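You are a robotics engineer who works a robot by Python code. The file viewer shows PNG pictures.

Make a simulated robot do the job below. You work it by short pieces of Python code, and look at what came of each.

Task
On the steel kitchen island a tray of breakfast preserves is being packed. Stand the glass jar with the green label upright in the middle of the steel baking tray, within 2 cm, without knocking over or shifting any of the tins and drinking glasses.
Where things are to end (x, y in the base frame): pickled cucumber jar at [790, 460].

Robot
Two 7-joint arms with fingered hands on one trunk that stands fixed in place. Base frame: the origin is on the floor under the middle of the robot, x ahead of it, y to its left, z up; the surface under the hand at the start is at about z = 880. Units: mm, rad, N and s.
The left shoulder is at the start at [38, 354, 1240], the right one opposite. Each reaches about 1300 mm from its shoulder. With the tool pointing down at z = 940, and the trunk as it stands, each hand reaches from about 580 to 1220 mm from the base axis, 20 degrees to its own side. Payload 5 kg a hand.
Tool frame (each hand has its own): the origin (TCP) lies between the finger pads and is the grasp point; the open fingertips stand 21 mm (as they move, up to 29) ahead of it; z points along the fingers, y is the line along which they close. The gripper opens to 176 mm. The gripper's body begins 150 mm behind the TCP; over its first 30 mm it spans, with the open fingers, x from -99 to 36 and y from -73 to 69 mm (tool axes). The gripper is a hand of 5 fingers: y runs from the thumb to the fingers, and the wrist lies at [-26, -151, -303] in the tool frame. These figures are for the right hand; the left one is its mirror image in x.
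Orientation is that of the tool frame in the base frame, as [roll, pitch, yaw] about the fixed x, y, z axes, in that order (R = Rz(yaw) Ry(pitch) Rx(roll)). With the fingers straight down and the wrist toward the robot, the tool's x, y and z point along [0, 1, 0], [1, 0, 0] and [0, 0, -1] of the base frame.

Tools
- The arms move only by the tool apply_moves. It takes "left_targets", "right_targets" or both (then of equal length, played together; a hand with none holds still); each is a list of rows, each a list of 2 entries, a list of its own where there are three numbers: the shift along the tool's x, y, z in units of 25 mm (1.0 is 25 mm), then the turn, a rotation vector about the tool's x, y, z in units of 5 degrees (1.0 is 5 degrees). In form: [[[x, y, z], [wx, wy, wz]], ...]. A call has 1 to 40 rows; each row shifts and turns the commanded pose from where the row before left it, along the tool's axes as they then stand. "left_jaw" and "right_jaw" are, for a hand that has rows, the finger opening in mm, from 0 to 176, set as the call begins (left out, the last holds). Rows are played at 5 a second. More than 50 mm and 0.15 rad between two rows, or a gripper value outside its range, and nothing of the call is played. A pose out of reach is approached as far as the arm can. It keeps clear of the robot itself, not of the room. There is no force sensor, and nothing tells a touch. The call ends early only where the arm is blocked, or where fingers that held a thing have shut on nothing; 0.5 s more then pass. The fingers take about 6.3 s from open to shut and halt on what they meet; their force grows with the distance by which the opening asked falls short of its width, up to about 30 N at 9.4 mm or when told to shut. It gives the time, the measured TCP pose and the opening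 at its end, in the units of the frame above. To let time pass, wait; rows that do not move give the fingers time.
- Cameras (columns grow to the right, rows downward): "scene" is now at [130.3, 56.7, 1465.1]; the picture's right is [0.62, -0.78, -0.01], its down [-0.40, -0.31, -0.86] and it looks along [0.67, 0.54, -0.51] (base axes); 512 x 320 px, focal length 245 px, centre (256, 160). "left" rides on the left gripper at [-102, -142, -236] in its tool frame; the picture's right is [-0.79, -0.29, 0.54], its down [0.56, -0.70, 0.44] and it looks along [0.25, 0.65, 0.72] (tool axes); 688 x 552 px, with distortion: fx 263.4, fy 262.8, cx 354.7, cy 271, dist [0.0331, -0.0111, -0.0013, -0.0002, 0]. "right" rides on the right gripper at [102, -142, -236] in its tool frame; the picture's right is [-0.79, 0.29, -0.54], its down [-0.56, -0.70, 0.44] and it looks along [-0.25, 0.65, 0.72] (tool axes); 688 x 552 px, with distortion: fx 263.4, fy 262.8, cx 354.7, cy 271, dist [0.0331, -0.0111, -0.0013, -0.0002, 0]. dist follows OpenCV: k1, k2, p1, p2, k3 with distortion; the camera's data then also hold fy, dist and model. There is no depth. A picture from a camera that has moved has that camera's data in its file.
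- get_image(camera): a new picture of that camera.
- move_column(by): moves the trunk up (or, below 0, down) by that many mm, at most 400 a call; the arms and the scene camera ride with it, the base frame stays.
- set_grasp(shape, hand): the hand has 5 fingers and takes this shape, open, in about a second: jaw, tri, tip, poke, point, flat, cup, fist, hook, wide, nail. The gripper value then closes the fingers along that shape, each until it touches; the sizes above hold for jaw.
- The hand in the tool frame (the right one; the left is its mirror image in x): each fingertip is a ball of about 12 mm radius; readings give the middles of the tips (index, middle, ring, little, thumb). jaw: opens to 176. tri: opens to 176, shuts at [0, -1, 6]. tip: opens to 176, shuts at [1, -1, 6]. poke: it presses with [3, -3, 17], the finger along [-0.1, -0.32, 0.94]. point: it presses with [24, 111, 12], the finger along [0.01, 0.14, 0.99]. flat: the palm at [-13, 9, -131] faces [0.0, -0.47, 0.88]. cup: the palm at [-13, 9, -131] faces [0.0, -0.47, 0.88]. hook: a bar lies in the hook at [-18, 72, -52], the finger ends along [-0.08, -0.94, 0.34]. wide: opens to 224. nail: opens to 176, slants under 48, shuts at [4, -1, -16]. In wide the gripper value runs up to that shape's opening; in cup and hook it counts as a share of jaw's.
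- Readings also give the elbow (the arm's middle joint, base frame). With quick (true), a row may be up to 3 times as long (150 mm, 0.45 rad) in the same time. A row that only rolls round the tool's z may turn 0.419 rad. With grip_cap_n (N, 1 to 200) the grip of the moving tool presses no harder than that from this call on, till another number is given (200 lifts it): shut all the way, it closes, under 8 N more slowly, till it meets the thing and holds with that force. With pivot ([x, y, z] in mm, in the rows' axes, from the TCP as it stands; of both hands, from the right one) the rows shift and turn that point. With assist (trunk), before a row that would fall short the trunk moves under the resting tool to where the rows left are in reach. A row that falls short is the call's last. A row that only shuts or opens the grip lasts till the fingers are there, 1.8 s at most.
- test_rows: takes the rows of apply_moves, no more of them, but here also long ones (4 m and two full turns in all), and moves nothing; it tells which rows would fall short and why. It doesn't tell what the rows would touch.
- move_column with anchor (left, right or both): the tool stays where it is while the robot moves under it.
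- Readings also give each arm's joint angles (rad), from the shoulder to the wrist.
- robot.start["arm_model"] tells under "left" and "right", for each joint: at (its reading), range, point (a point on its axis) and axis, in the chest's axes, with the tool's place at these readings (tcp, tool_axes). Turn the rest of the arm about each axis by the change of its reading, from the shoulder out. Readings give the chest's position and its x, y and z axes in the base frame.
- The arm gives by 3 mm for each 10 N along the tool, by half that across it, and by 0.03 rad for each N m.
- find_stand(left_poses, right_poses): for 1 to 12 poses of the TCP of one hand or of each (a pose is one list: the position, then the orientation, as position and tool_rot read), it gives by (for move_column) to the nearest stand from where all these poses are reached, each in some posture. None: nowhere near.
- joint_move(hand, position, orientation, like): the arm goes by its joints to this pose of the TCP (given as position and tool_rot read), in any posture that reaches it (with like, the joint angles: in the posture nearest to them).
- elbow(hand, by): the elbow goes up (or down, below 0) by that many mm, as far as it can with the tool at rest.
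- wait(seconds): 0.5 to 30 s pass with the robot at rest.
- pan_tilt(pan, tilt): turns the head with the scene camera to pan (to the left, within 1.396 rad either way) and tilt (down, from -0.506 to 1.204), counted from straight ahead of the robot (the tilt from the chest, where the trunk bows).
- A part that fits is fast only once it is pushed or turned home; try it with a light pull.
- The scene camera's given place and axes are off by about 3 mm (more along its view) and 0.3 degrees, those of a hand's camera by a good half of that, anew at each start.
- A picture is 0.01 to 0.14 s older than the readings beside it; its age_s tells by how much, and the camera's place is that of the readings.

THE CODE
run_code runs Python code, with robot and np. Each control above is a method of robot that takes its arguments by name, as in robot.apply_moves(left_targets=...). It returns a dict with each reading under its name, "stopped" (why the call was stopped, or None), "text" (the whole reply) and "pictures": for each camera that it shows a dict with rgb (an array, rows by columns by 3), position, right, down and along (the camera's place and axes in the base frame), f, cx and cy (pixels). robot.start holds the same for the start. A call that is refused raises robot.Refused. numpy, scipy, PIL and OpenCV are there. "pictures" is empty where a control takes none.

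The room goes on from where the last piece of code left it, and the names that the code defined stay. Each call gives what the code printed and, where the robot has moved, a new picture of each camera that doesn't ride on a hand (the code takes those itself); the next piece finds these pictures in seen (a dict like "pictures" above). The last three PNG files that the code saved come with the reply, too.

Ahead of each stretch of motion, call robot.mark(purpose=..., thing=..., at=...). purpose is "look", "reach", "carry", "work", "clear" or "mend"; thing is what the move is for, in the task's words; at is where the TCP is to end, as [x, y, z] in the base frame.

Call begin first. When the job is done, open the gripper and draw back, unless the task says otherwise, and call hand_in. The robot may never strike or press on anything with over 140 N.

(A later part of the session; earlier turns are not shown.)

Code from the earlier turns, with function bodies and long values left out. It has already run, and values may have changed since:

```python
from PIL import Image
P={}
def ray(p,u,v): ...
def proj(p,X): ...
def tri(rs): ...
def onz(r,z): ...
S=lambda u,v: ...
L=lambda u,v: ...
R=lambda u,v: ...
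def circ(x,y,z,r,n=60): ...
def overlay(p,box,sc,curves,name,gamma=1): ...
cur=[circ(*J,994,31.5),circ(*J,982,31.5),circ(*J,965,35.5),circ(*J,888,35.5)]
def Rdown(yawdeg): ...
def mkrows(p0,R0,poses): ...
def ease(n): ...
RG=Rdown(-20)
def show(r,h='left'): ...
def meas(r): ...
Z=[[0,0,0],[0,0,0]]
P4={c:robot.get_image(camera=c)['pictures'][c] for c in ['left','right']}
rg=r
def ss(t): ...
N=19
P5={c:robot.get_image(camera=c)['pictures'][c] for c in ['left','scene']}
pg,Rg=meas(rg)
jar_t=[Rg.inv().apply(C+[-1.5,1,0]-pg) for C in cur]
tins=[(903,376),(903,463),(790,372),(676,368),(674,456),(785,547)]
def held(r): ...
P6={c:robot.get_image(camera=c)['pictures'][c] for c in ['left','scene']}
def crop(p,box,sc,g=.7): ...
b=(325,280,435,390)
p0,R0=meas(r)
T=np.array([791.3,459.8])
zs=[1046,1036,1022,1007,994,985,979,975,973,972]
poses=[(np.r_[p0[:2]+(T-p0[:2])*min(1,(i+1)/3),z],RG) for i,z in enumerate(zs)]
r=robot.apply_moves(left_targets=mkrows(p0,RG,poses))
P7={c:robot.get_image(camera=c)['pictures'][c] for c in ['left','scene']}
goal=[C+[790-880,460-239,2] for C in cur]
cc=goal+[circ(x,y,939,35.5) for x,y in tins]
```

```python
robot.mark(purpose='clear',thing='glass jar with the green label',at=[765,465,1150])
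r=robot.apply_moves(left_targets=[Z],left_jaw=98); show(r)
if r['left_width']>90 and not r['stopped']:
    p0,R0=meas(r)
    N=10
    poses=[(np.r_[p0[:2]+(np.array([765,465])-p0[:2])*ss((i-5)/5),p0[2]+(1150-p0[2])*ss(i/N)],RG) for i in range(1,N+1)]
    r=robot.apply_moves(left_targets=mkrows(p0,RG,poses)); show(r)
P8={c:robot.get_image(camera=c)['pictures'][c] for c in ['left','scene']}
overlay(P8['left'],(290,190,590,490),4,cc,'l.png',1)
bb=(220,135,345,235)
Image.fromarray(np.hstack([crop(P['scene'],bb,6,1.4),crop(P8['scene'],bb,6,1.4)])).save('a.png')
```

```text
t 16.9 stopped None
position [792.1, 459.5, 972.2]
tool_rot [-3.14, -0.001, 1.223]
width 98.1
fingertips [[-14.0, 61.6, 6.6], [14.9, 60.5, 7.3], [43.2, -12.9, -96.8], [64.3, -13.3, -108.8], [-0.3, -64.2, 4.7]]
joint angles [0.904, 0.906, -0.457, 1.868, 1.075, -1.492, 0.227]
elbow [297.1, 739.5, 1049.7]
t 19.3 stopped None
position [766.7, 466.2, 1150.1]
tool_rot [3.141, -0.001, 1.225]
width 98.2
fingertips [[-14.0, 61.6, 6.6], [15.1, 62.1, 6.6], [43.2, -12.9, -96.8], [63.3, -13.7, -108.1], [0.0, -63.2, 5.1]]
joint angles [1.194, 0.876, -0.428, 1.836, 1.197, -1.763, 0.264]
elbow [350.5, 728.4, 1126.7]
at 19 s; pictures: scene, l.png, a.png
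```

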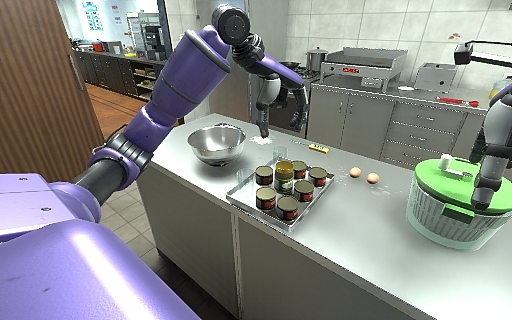

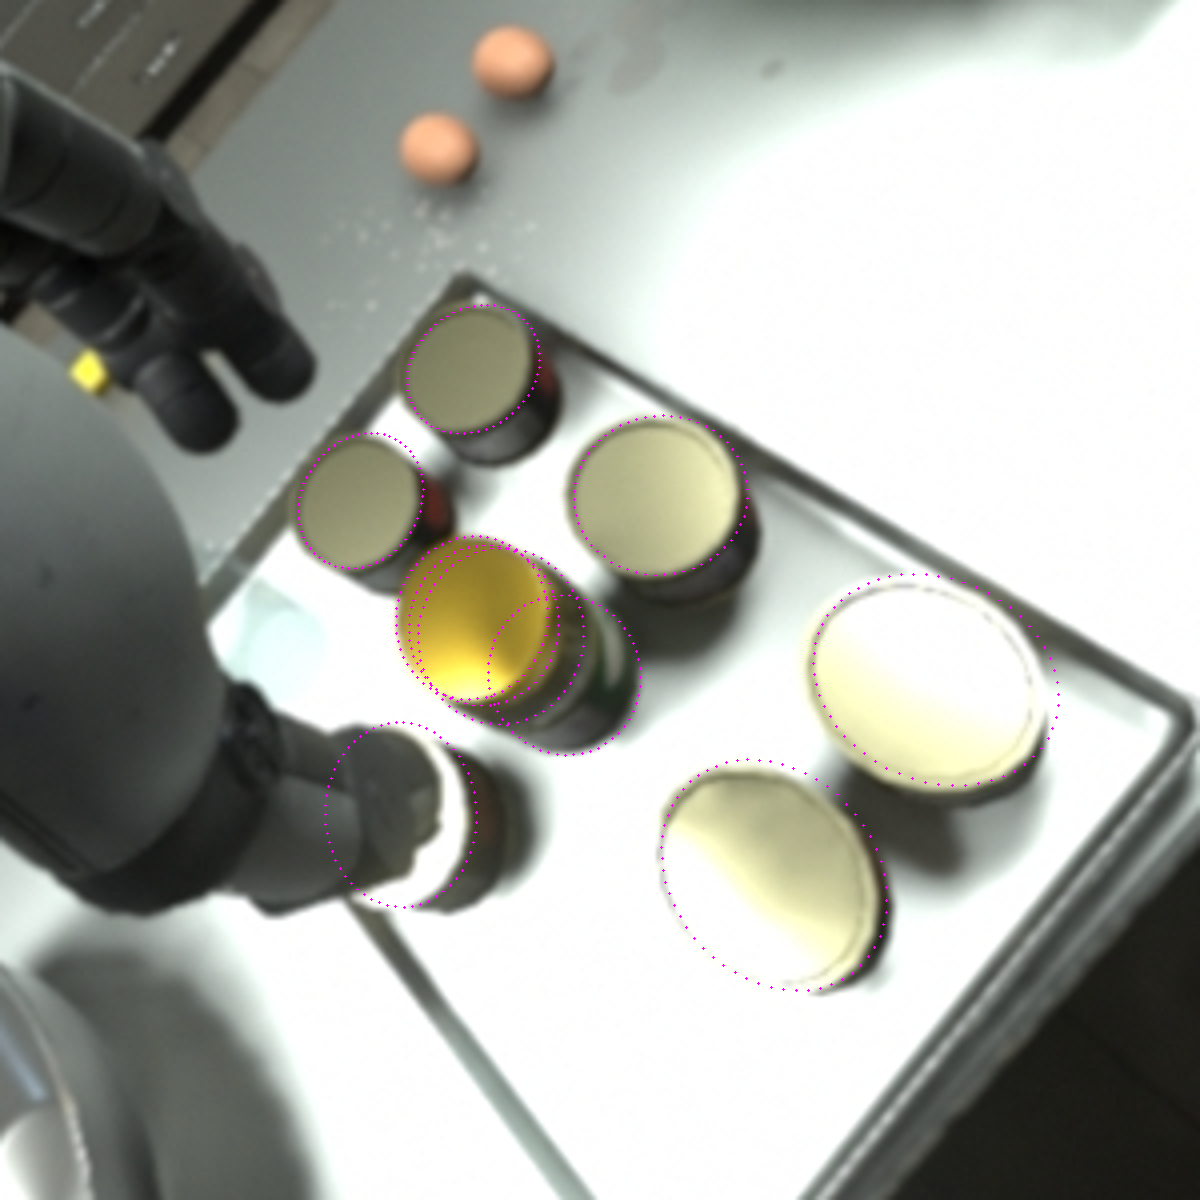

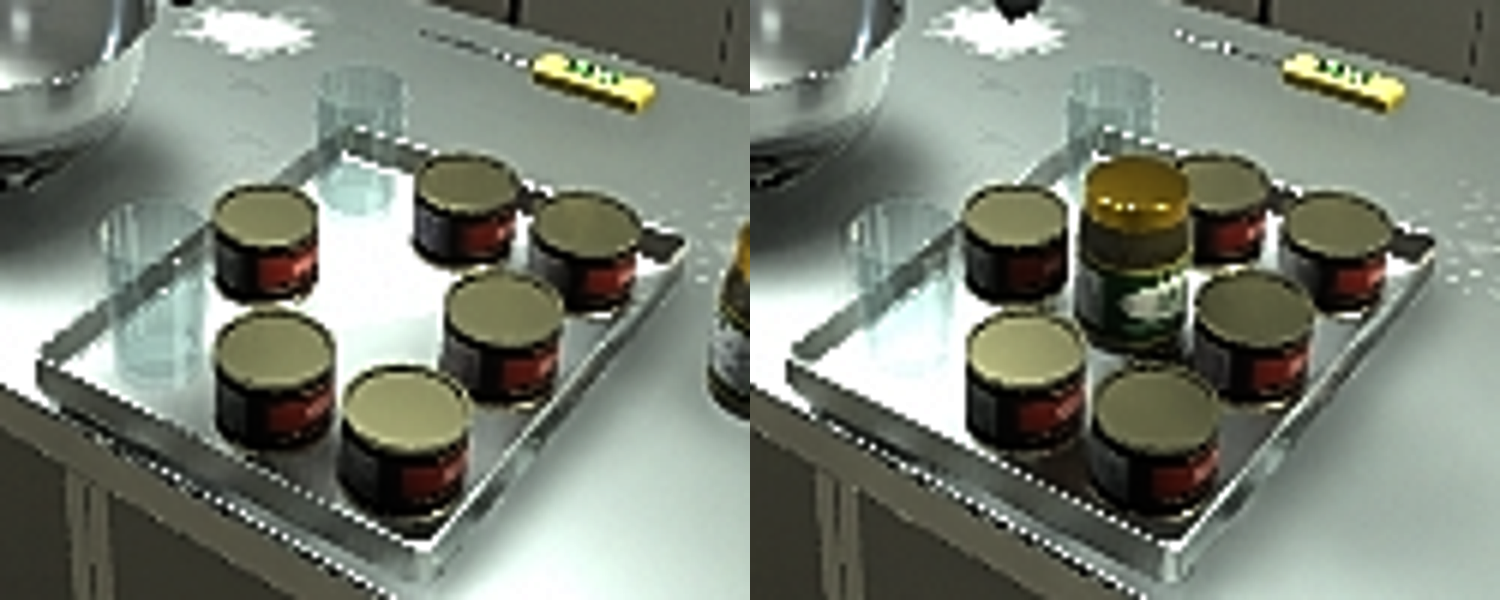

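Request:
hand_in()

```text
Handed in.
```

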